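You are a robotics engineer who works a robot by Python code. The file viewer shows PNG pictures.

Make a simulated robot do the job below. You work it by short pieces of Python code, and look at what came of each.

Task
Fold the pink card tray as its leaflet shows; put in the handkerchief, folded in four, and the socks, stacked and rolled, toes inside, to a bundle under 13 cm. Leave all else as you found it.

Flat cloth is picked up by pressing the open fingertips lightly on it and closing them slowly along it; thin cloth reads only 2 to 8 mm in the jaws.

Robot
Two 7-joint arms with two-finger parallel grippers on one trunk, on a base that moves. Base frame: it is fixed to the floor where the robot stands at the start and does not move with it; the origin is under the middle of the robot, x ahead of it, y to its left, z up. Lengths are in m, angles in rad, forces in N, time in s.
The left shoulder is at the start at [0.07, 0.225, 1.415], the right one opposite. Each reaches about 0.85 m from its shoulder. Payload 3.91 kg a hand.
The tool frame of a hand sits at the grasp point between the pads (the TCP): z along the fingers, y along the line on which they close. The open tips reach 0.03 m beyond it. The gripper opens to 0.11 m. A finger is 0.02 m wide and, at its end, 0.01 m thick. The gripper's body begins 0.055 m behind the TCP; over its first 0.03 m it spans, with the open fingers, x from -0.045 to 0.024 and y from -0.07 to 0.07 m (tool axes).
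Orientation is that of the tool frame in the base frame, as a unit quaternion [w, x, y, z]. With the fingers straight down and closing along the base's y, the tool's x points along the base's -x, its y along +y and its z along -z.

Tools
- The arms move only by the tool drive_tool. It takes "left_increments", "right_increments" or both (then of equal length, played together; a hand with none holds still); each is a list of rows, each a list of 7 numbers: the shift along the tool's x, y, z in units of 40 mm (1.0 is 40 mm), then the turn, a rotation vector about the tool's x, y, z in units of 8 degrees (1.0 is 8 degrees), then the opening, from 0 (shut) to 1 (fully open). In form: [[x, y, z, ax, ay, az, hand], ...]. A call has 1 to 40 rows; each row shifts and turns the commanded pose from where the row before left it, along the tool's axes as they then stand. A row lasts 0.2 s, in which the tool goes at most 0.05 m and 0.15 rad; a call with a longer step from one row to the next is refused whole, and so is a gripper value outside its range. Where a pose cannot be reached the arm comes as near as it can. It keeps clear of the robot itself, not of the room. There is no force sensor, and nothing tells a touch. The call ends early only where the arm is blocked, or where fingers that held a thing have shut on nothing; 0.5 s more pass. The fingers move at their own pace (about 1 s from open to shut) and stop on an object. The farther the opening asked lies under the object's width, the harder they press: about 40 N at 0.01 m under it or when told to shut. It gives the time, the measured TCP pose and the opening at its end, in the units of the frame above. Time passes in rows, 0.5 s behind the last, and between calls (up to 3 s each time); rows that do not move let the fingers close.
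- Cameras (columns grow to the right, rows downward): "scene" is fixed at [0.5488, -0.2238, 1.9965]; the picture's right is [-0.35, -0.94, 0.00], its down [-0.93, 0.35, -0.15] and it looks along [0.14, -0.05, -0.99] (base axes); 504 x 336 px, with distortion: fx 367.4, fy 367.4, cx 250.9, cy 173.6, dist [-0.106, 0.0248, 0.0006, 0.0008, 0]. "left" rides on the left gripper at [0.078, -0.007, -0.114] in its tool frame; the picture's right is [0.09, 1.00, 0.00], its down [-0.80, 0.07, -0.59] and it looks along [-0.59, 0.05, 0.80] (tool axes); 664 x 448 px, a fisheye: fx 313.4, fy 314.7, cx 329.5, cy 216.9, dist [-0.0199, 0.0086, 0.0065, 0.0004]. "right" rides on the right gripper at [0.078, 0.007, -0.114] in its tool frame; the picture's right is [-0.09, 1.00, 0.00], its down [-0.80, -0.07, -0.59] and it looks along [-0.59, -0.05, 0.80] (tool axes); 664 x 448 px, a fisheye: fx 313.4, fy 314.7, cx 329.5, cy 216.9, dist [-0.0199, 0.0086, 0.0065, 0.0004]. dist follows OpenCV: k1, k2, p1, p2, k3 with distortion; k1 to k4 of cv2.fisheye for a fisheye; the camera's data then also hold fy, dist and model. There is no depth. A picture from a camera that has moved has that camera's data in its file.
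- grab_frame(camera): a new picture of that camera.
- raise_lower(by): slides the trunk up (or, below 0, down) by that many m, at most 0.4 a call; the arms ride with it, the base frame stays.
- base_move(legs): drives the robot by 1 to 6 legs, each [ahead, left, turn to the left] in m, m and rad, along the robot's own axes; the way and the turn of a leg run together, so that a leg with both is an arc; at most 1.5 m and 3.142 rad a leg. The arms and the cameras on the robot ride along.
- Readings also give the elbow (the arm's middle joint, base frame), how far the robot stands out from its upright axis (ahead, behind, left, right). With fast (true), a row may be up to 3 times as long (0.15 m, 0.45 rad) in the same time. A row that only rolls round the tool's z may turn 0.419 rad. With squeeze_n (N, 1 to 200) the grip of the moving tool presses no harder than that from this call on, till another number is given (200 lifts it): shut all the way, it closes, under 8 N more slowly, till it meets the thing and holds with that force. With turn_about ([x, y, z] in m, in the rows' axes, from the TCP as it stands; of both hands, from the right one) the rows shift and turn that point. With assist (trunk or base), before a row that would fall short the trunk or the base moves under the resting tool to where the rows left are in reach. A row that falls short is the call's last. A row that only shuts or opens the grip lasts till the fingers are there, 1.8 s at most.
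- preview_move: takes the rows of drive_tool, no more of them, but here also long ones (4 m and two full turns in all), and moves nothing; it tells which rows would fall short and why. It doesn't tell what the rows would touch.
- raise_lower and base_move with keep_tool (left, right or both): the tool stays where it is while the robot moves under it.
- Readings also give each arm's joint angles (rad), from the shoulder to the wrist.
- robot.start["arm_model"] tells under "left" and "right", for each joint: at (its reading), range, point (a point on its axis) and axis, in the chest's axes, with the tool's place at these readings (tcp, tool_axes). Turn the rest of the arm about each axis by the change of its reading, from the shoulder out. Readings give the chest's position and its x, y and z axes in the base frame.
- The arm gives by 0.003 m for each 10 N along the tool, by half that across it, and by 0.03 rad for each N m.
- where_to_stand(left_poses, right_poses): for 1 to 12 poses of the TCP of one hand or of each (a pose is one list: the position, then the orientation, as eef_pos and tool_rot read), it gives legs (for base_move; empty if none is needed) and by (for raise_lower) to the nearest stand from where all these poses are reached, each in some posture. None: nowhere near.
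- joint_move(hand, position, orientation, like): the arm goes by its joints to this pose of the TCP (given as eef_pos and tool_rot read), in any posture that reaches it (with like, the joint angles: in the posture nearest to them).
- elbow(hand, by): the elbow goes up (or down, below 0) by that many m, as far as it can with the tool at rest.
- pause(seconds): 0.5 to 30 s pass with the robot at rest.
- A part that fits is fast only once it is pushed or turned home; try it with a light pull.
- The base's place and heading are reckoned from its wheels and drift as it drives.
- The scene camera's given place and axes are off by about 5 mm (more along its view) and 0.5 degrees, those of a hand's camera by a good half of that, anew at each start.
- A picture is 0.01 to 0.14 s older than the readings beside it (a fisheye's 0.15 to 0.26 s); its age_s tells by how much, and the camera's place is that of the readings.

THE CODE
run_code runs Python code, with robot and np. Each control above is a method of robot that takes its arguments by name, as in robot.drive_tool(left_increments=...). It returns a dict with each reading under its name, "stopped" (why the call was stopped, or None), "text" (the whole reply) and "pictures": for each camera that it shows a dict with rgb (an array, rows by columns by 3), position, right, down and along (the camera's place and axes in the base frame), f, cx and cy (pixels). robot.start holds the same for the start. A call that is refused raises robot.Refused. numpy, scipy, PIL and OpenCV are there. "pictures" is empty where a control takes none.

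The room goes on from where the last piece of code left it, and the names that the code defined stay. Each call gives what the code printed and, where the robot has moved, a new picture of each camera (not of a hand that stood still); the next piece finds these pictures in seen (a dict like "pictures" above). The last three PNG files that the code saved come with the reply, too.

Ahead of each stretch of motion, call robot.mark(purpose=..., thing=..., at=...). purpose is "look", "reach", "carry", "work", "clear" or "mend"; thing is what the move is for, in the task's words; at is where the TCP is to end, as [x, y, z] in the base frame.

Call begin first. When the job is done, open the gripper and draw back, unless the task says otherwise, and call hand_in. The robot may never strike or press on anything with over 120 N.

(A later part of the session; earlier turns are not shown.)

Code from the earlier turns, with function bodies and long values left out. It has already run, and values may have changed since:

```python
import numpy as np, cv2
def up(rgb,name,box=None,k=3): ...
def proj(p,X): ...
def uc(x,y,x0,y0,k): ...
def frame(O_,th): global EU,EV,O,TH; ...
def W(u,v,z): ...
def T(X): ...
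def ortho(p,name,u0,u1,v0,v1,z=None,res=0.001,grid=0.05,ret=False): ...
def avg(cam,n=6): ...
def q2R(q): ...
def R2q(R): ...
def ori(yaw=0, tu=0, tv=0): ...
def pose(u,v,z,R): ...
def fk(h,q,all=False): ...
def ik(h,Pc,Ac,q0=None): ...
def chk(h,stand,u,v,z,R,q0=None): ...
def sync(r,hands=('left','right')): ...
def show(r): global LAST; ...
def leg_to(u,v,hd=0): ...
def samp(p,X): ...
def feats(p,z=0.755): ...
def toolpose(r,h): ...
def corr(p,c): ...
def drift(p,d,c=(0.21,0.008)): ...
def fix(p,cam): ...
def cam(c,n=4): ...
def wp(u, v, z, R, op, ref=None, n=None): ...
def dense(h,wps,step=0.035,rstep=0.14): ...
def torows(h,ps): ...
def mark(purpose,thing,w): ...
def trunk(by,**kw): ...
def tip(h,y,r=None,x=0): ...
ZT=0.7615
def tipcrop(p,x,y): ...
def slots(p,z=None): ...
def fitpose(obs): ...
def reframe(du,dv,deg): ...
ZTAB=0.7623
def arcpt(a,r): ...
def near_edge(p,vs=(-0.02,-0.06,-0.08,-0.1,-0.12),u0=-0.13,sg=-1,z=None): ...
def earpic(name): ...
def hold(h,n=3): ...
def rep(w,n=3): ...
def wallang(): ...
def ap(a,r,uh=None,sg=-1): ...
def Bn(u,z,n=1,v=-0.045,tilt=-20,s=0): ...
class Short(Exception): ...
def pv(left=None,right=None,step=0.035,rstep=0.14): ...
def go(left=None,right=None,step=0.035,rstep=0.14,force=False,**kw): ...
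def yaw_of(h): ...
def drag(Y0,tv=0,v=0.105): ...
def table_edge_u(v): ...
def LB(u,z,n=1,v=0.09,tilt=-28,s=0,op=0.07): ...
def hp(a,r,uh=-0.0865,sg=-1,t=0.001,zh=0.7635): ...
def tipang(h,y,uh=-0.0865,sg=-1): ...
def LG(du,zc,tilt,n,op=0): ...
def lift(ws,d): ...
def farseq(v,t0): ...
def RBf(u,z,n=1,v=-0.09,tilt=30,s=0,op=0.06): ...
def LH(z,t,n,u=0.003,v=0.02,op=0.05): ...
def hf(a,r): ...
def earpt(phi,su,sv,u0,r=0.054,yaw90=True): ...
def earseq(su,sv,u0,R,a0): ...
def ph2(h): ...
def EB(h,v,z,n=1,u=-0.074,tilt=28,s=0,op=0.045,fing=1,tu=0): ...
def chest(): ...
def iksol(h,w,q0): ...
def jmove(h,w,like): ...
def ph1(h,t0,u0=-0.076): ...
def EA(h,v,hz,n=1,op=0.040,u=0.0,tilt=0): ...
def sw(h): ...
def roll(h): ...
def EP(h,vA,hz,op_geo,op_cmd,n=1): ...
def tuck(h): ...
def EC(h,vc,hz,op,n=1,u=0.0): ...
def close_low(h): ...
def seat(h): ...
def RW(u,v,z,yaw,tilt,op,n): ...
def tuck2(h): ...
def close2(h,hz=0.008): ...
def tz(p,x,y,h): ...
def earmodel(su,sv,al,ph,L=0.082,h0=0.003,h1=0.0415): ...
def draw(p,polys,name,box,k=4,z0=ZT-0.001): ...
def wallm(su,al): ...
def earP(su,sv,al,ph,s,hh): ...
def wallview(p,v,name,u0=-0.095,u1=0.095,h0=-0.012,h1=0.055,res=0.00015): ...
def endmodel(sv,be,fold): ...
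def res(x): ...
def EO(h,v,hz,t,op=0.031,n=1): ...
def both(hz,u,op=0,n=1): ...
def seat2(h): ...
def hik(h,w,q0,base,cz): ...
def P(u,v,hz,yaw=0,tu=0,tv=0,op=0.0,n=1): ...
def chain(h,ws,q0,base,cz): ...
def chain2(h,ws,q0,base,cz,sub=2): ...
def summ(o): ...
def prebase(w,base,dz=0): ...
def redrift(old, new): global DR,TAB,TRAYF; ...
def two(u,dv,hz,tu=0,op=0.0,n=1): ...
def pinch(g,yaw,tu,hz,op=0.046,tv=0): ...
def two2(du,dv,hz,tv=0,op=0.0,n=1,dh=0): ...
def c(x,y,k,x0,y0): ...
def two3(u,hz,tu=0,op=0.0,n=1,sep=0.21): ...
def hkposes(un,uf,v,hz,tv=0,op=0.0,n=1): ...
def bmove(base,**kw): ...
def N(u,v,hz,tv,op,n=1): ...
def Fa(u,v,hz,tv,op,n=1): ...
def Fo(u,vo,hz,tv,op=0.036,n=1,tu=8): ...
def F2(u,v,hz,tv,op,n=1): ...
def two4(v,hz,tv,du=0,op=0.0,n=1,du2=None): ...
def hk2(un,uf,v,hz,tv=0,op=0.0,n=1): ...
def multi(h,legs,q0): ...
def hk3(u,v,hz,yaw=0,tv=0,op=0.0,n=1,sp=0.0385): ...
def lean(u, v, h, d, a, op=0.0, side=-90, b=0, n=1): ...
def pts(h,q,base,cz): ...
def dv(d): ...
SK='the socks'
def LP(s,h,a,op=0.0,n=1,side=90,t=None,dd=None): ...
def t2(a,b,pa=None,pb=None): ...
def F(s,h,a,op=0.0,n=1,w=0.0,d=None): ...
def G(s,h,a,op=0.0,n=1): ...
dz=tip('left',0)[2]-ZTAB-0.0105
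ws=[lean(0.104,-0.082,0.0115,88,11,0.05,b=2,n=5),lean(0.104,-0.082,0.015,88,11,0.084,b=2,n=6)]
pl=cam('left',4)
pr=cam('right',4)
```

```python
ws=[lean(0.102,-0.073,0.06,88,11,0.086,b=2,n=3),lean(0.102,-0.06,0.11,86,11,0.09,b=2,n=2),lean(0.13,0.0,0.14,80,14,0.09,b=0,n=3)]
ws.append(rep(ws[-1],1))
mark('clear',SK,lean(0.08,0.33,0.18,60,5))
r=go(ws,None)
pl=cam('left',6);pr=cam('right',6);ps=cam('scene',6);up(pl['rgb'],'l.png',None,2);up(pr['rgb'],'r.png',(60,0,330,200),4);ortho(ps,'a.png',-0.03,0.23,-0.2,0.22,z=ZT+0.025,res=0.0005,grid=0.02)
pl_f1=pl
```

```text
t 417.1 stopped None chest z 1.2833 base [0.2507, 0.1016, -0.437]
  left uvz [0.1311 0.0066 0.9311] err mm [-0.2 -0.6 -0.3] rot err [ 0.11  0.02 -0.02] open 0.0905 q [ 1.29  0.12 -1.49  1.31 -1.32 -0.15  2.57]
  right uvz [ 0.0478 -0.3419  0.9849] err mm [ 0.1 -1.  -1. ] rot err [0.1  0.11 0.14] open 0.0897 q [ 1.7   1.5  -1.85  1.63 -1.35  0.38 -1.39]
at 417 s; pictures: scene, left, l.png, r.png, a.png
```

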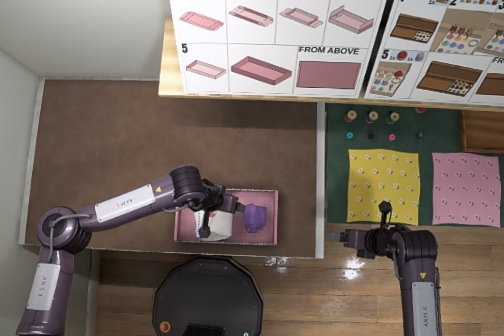

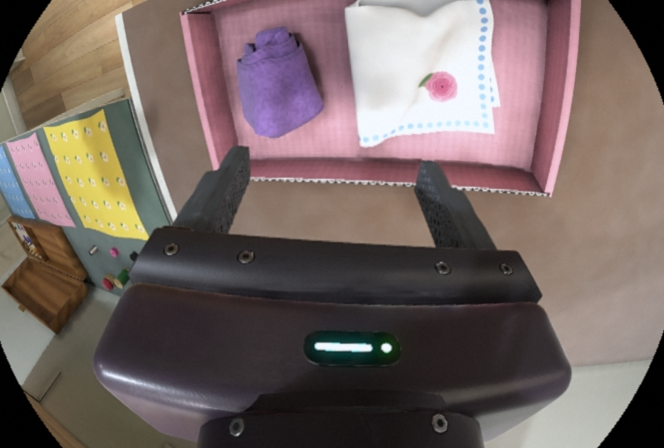

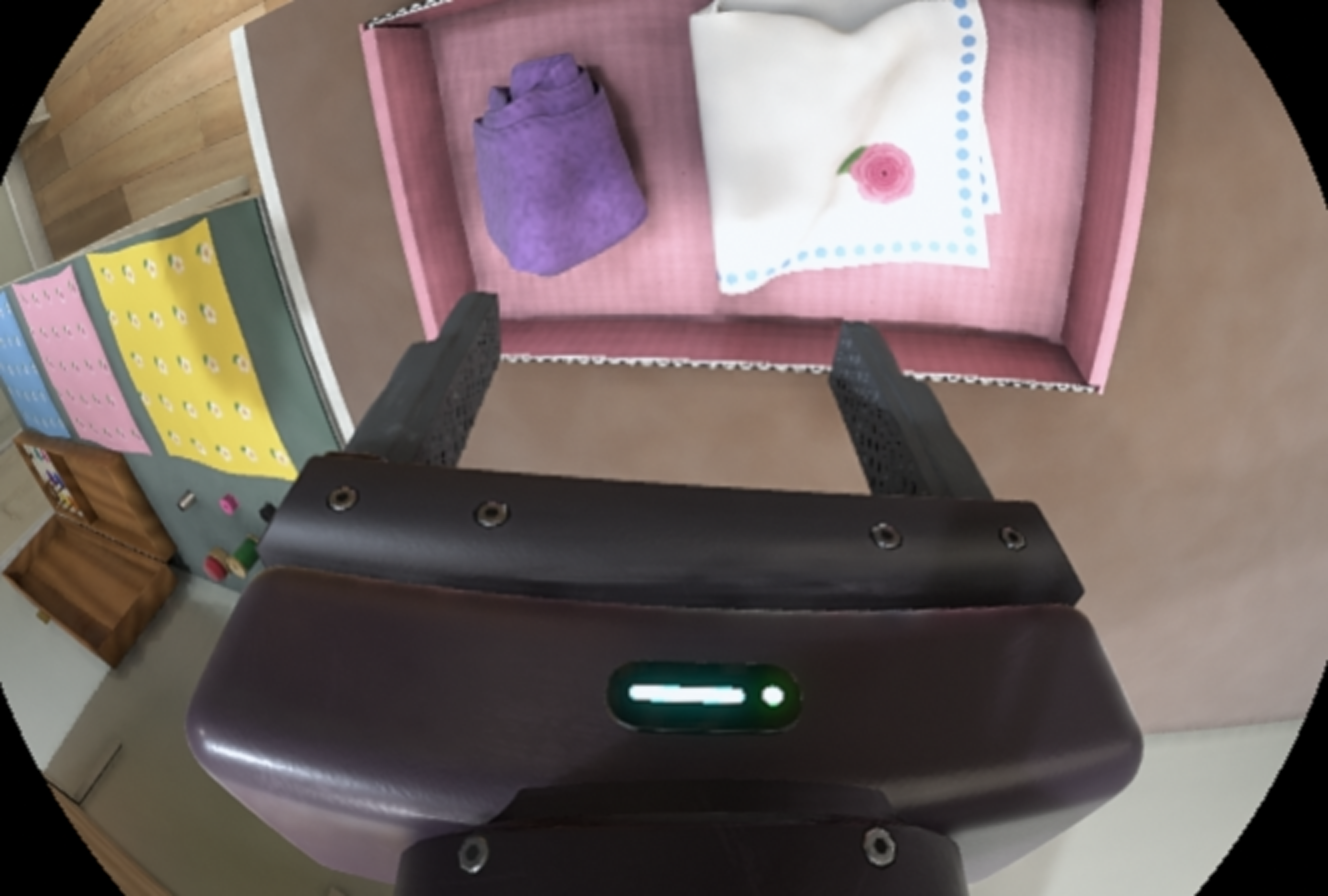

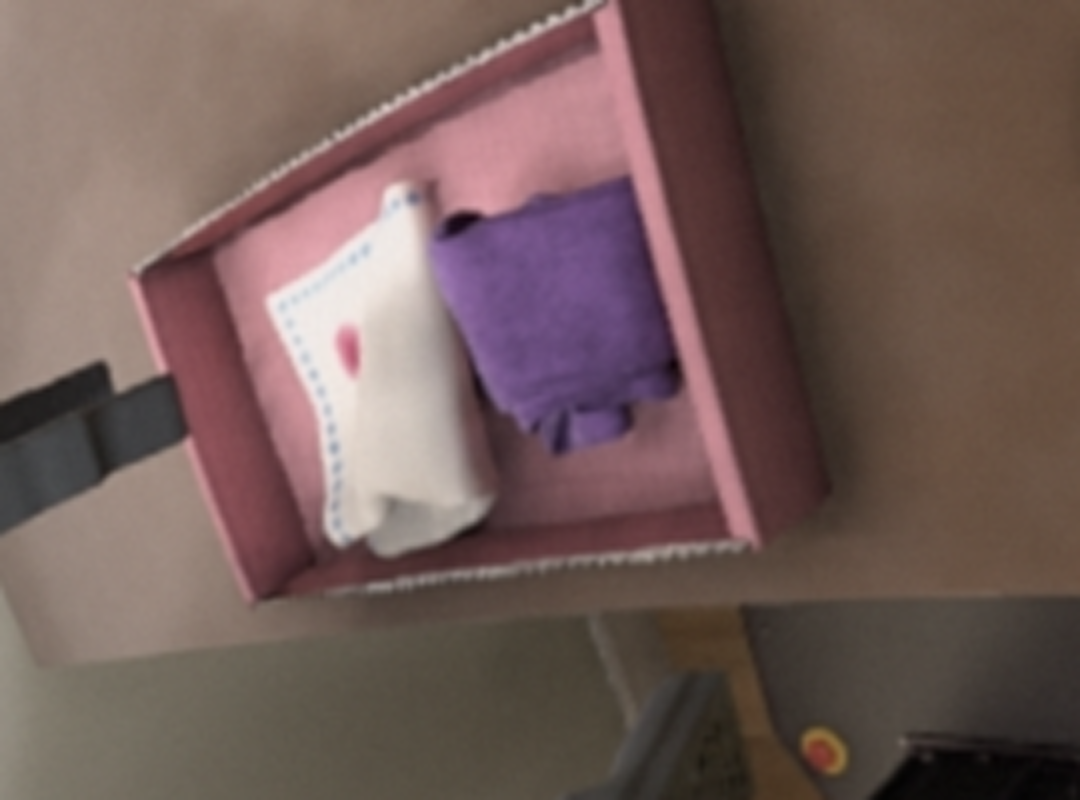

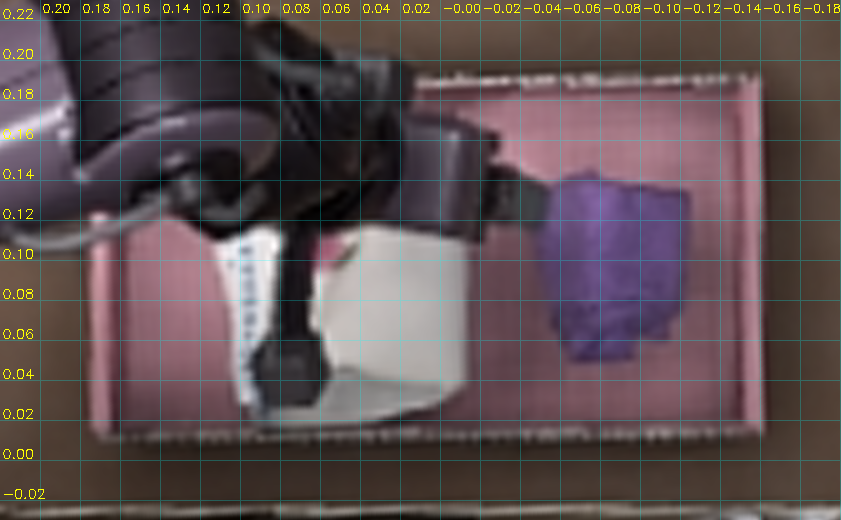

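```python
def pm(p,box):
    x=p['rgb'].astype(float);m=(x[...,2]>x[...,0]*1.08)&(x[...,0]>x[...,1]*1.12)
    M=np.zeros(m.shape,np.uint8);M[box[1]:box[3],box[0]:box[2]]=m[box[1]:box[3],box[0]:box[2]]
    n,l,st,_=cv2.connectedComponentsWithStats(M);k=1+np.argmax(st[1:,4]);M=(l==k).astype(np.uint8)
    hull=cv2.convexHull(np.argwhere(M)[:,::-1].astype(np.int32));cv2.fillConvexPoly(M,hull,1)
    return cv2.dilate(M,np.ones((3,3),np.uint8))
Ms=[(pl,pm(pl,(225,15,335,150))),(ps,pm(ps,(240,198,272,240)))]
Mr=pm(pr,(160,35,240,120))
# the end wall hides the foot of the bundle from the right camera: leave that side open
Mr2=Mr.copy()
for k in range(1,30): Mr2|=np.roll(np.roll(Mr,k,1),-k//4,0)
Ms.append((pr,Mr2))
g=np.mgrid[0.02:0.19:0.002,-0.15:-0.02:0.002,0.003:0.11:0.002].reshape(3,-1).T
X=np.array([W(0,0,ZTAB)])+g[:,:1]*EU+g[:,1:2]*EV+g[:,2:]*np.array([0,0,1.])
ok=np.ones(len(g),bool)
for p,M in Ms:
    q=np.round(proj(p,X)).astype(int);ins=(q[:,0]>=0)&(q[:,1]>=0)&(q[:,0]<M.shape[1])&(q[:,1]<M.shape[0])
    v=np.zeros(len(g),bool);v[ins]=M[q[ins,1],q[ins,0]]>0;ok&=v
G_=g[ok];print(G_.min(0),G_.max(0),G_.max(0)-G_.min(0))
from scipy.spatial import ConvexHull
from scipy.spatial.distance import pdist
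print('largest extent (upper bound)',pdist(G_[ConvexHull(G_).vertices]).max())
up(pl['rgb'],'l.png',(215,10,345,150),8)
```

```text
[ 0.05  -0.126  0.003] [ 0.14  -0.044  0.073] [0.09  0.082 0.07 ]
largest extent (upper bound) 0.1073685242517564
at 417 s; pictures: l.png
```

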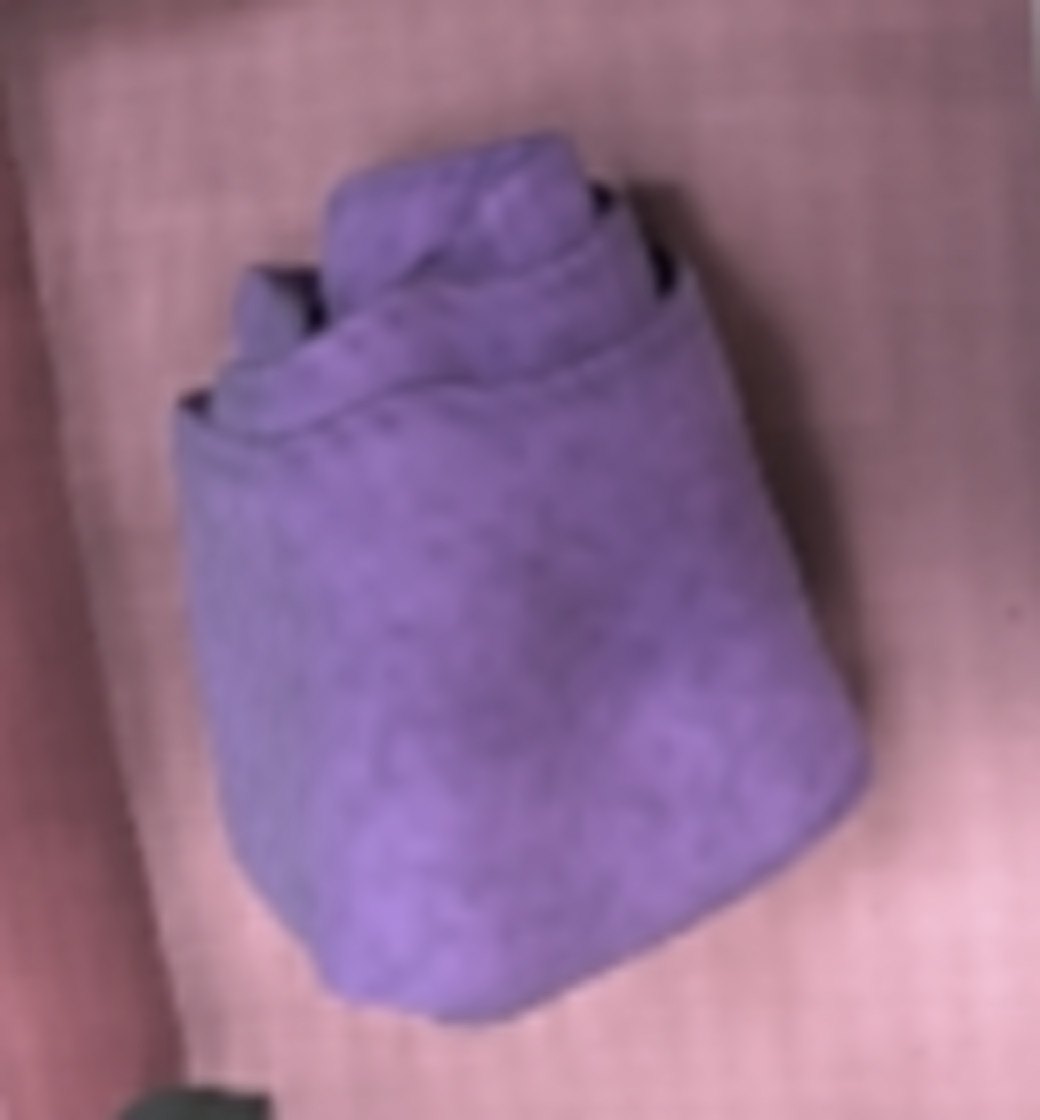

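```python
ws=[lean(0.11,0.17,0.18,65,9,0.11,n=5),lean(0.07,0.36,0.20,45,3,0.11,n=6)]
ws.append(rep(ws[-1],1))
mark('clear',SK,ws[-1])
print(pv(ws,None))
r=go(ws,None);print(T(r['left_elbow']))
ps2=cam('scene',6);pr2=cam('right',6)
up(ps2['rgb'],'s.png',None,2);ortho(ps2,'a.png',-0.03,0.23,-0.2,0.22,z=ZT+0.02,res=0.0005,grid=0.02)
up(robot.start['pictures']['scene']['rgb'],'s0.png',None,2)
```

```text
(12, 'every row is in reach')
t 419.9 stopped None chest z 1.284 base [0.2507, 0.1016, -0.437]
  left uvz [0.0721 0.3603 0.9917] err mm [ 1.  -0.8 -0.6] rot err [ 0.25  0.24 -0.2 ] open 0.11 q [ 1.92  1.09 -2.08  2.09 -1.31  0.09  1.78]
  right uvz [ 0.0485 -0.3414  0.9848] err mm [ 0.8 -0.6 -1.1] rot err [-0.01  0.09  0.13] open 0.0897 q [ 1.7   1.5  -1.86  1.62 -1.34  0.38 -1.4 ]
[-0.0951  0.5882  1.327 ]
at 420 s; pictures: scene, left, s.png, a.png, s0.png
```

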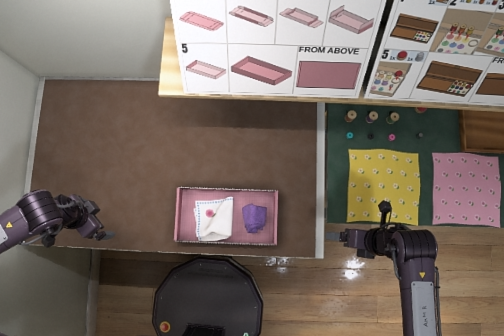

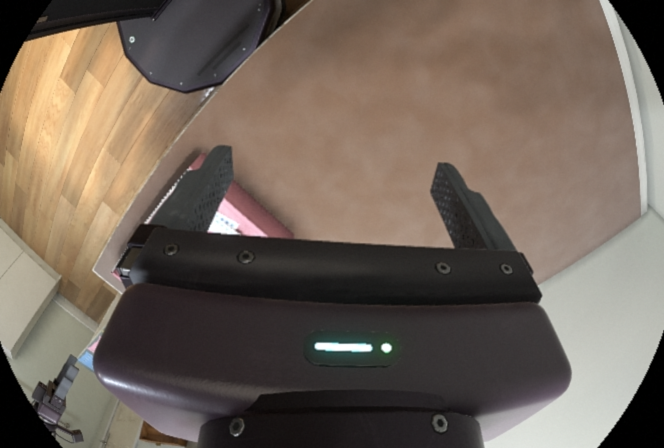

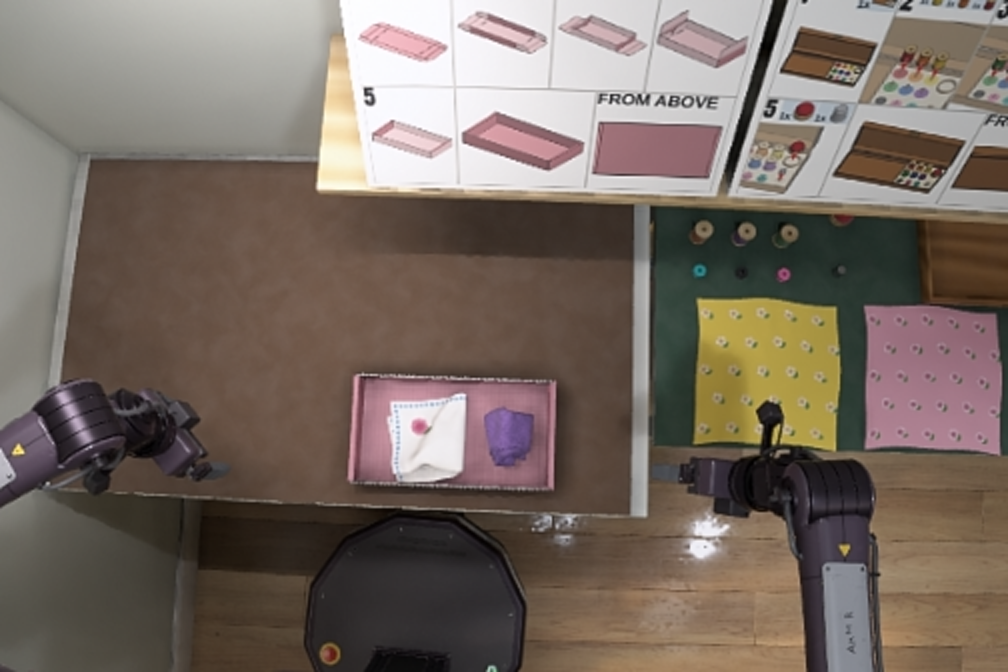

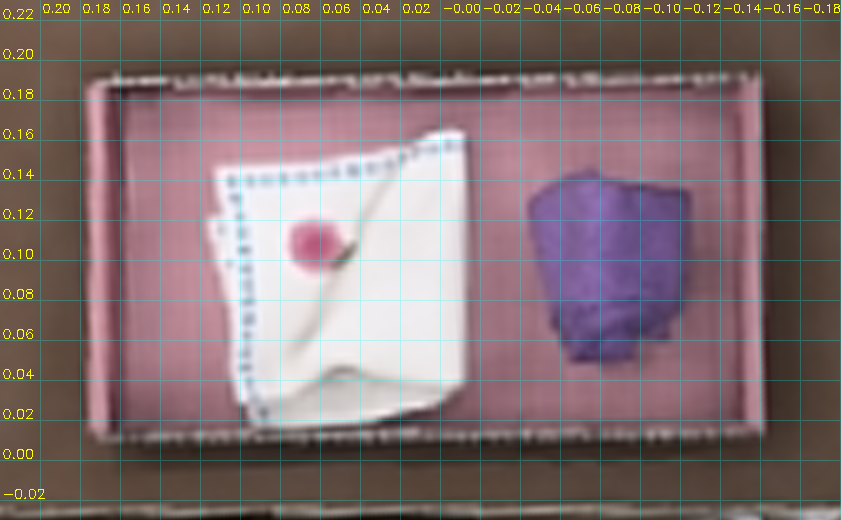

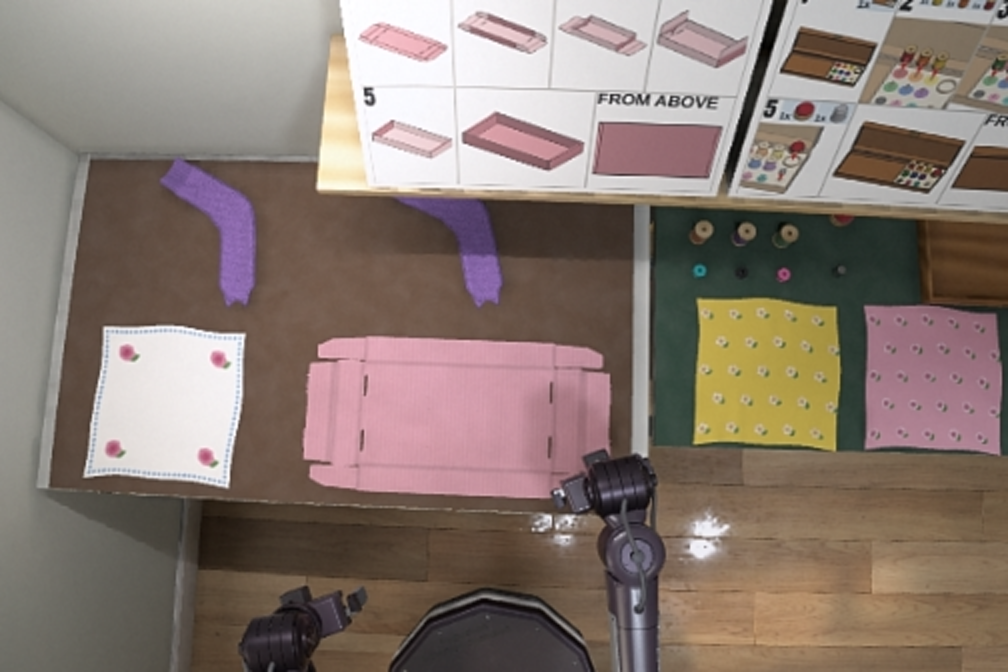

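Request:
hand_in()

```text
Handed in.
```

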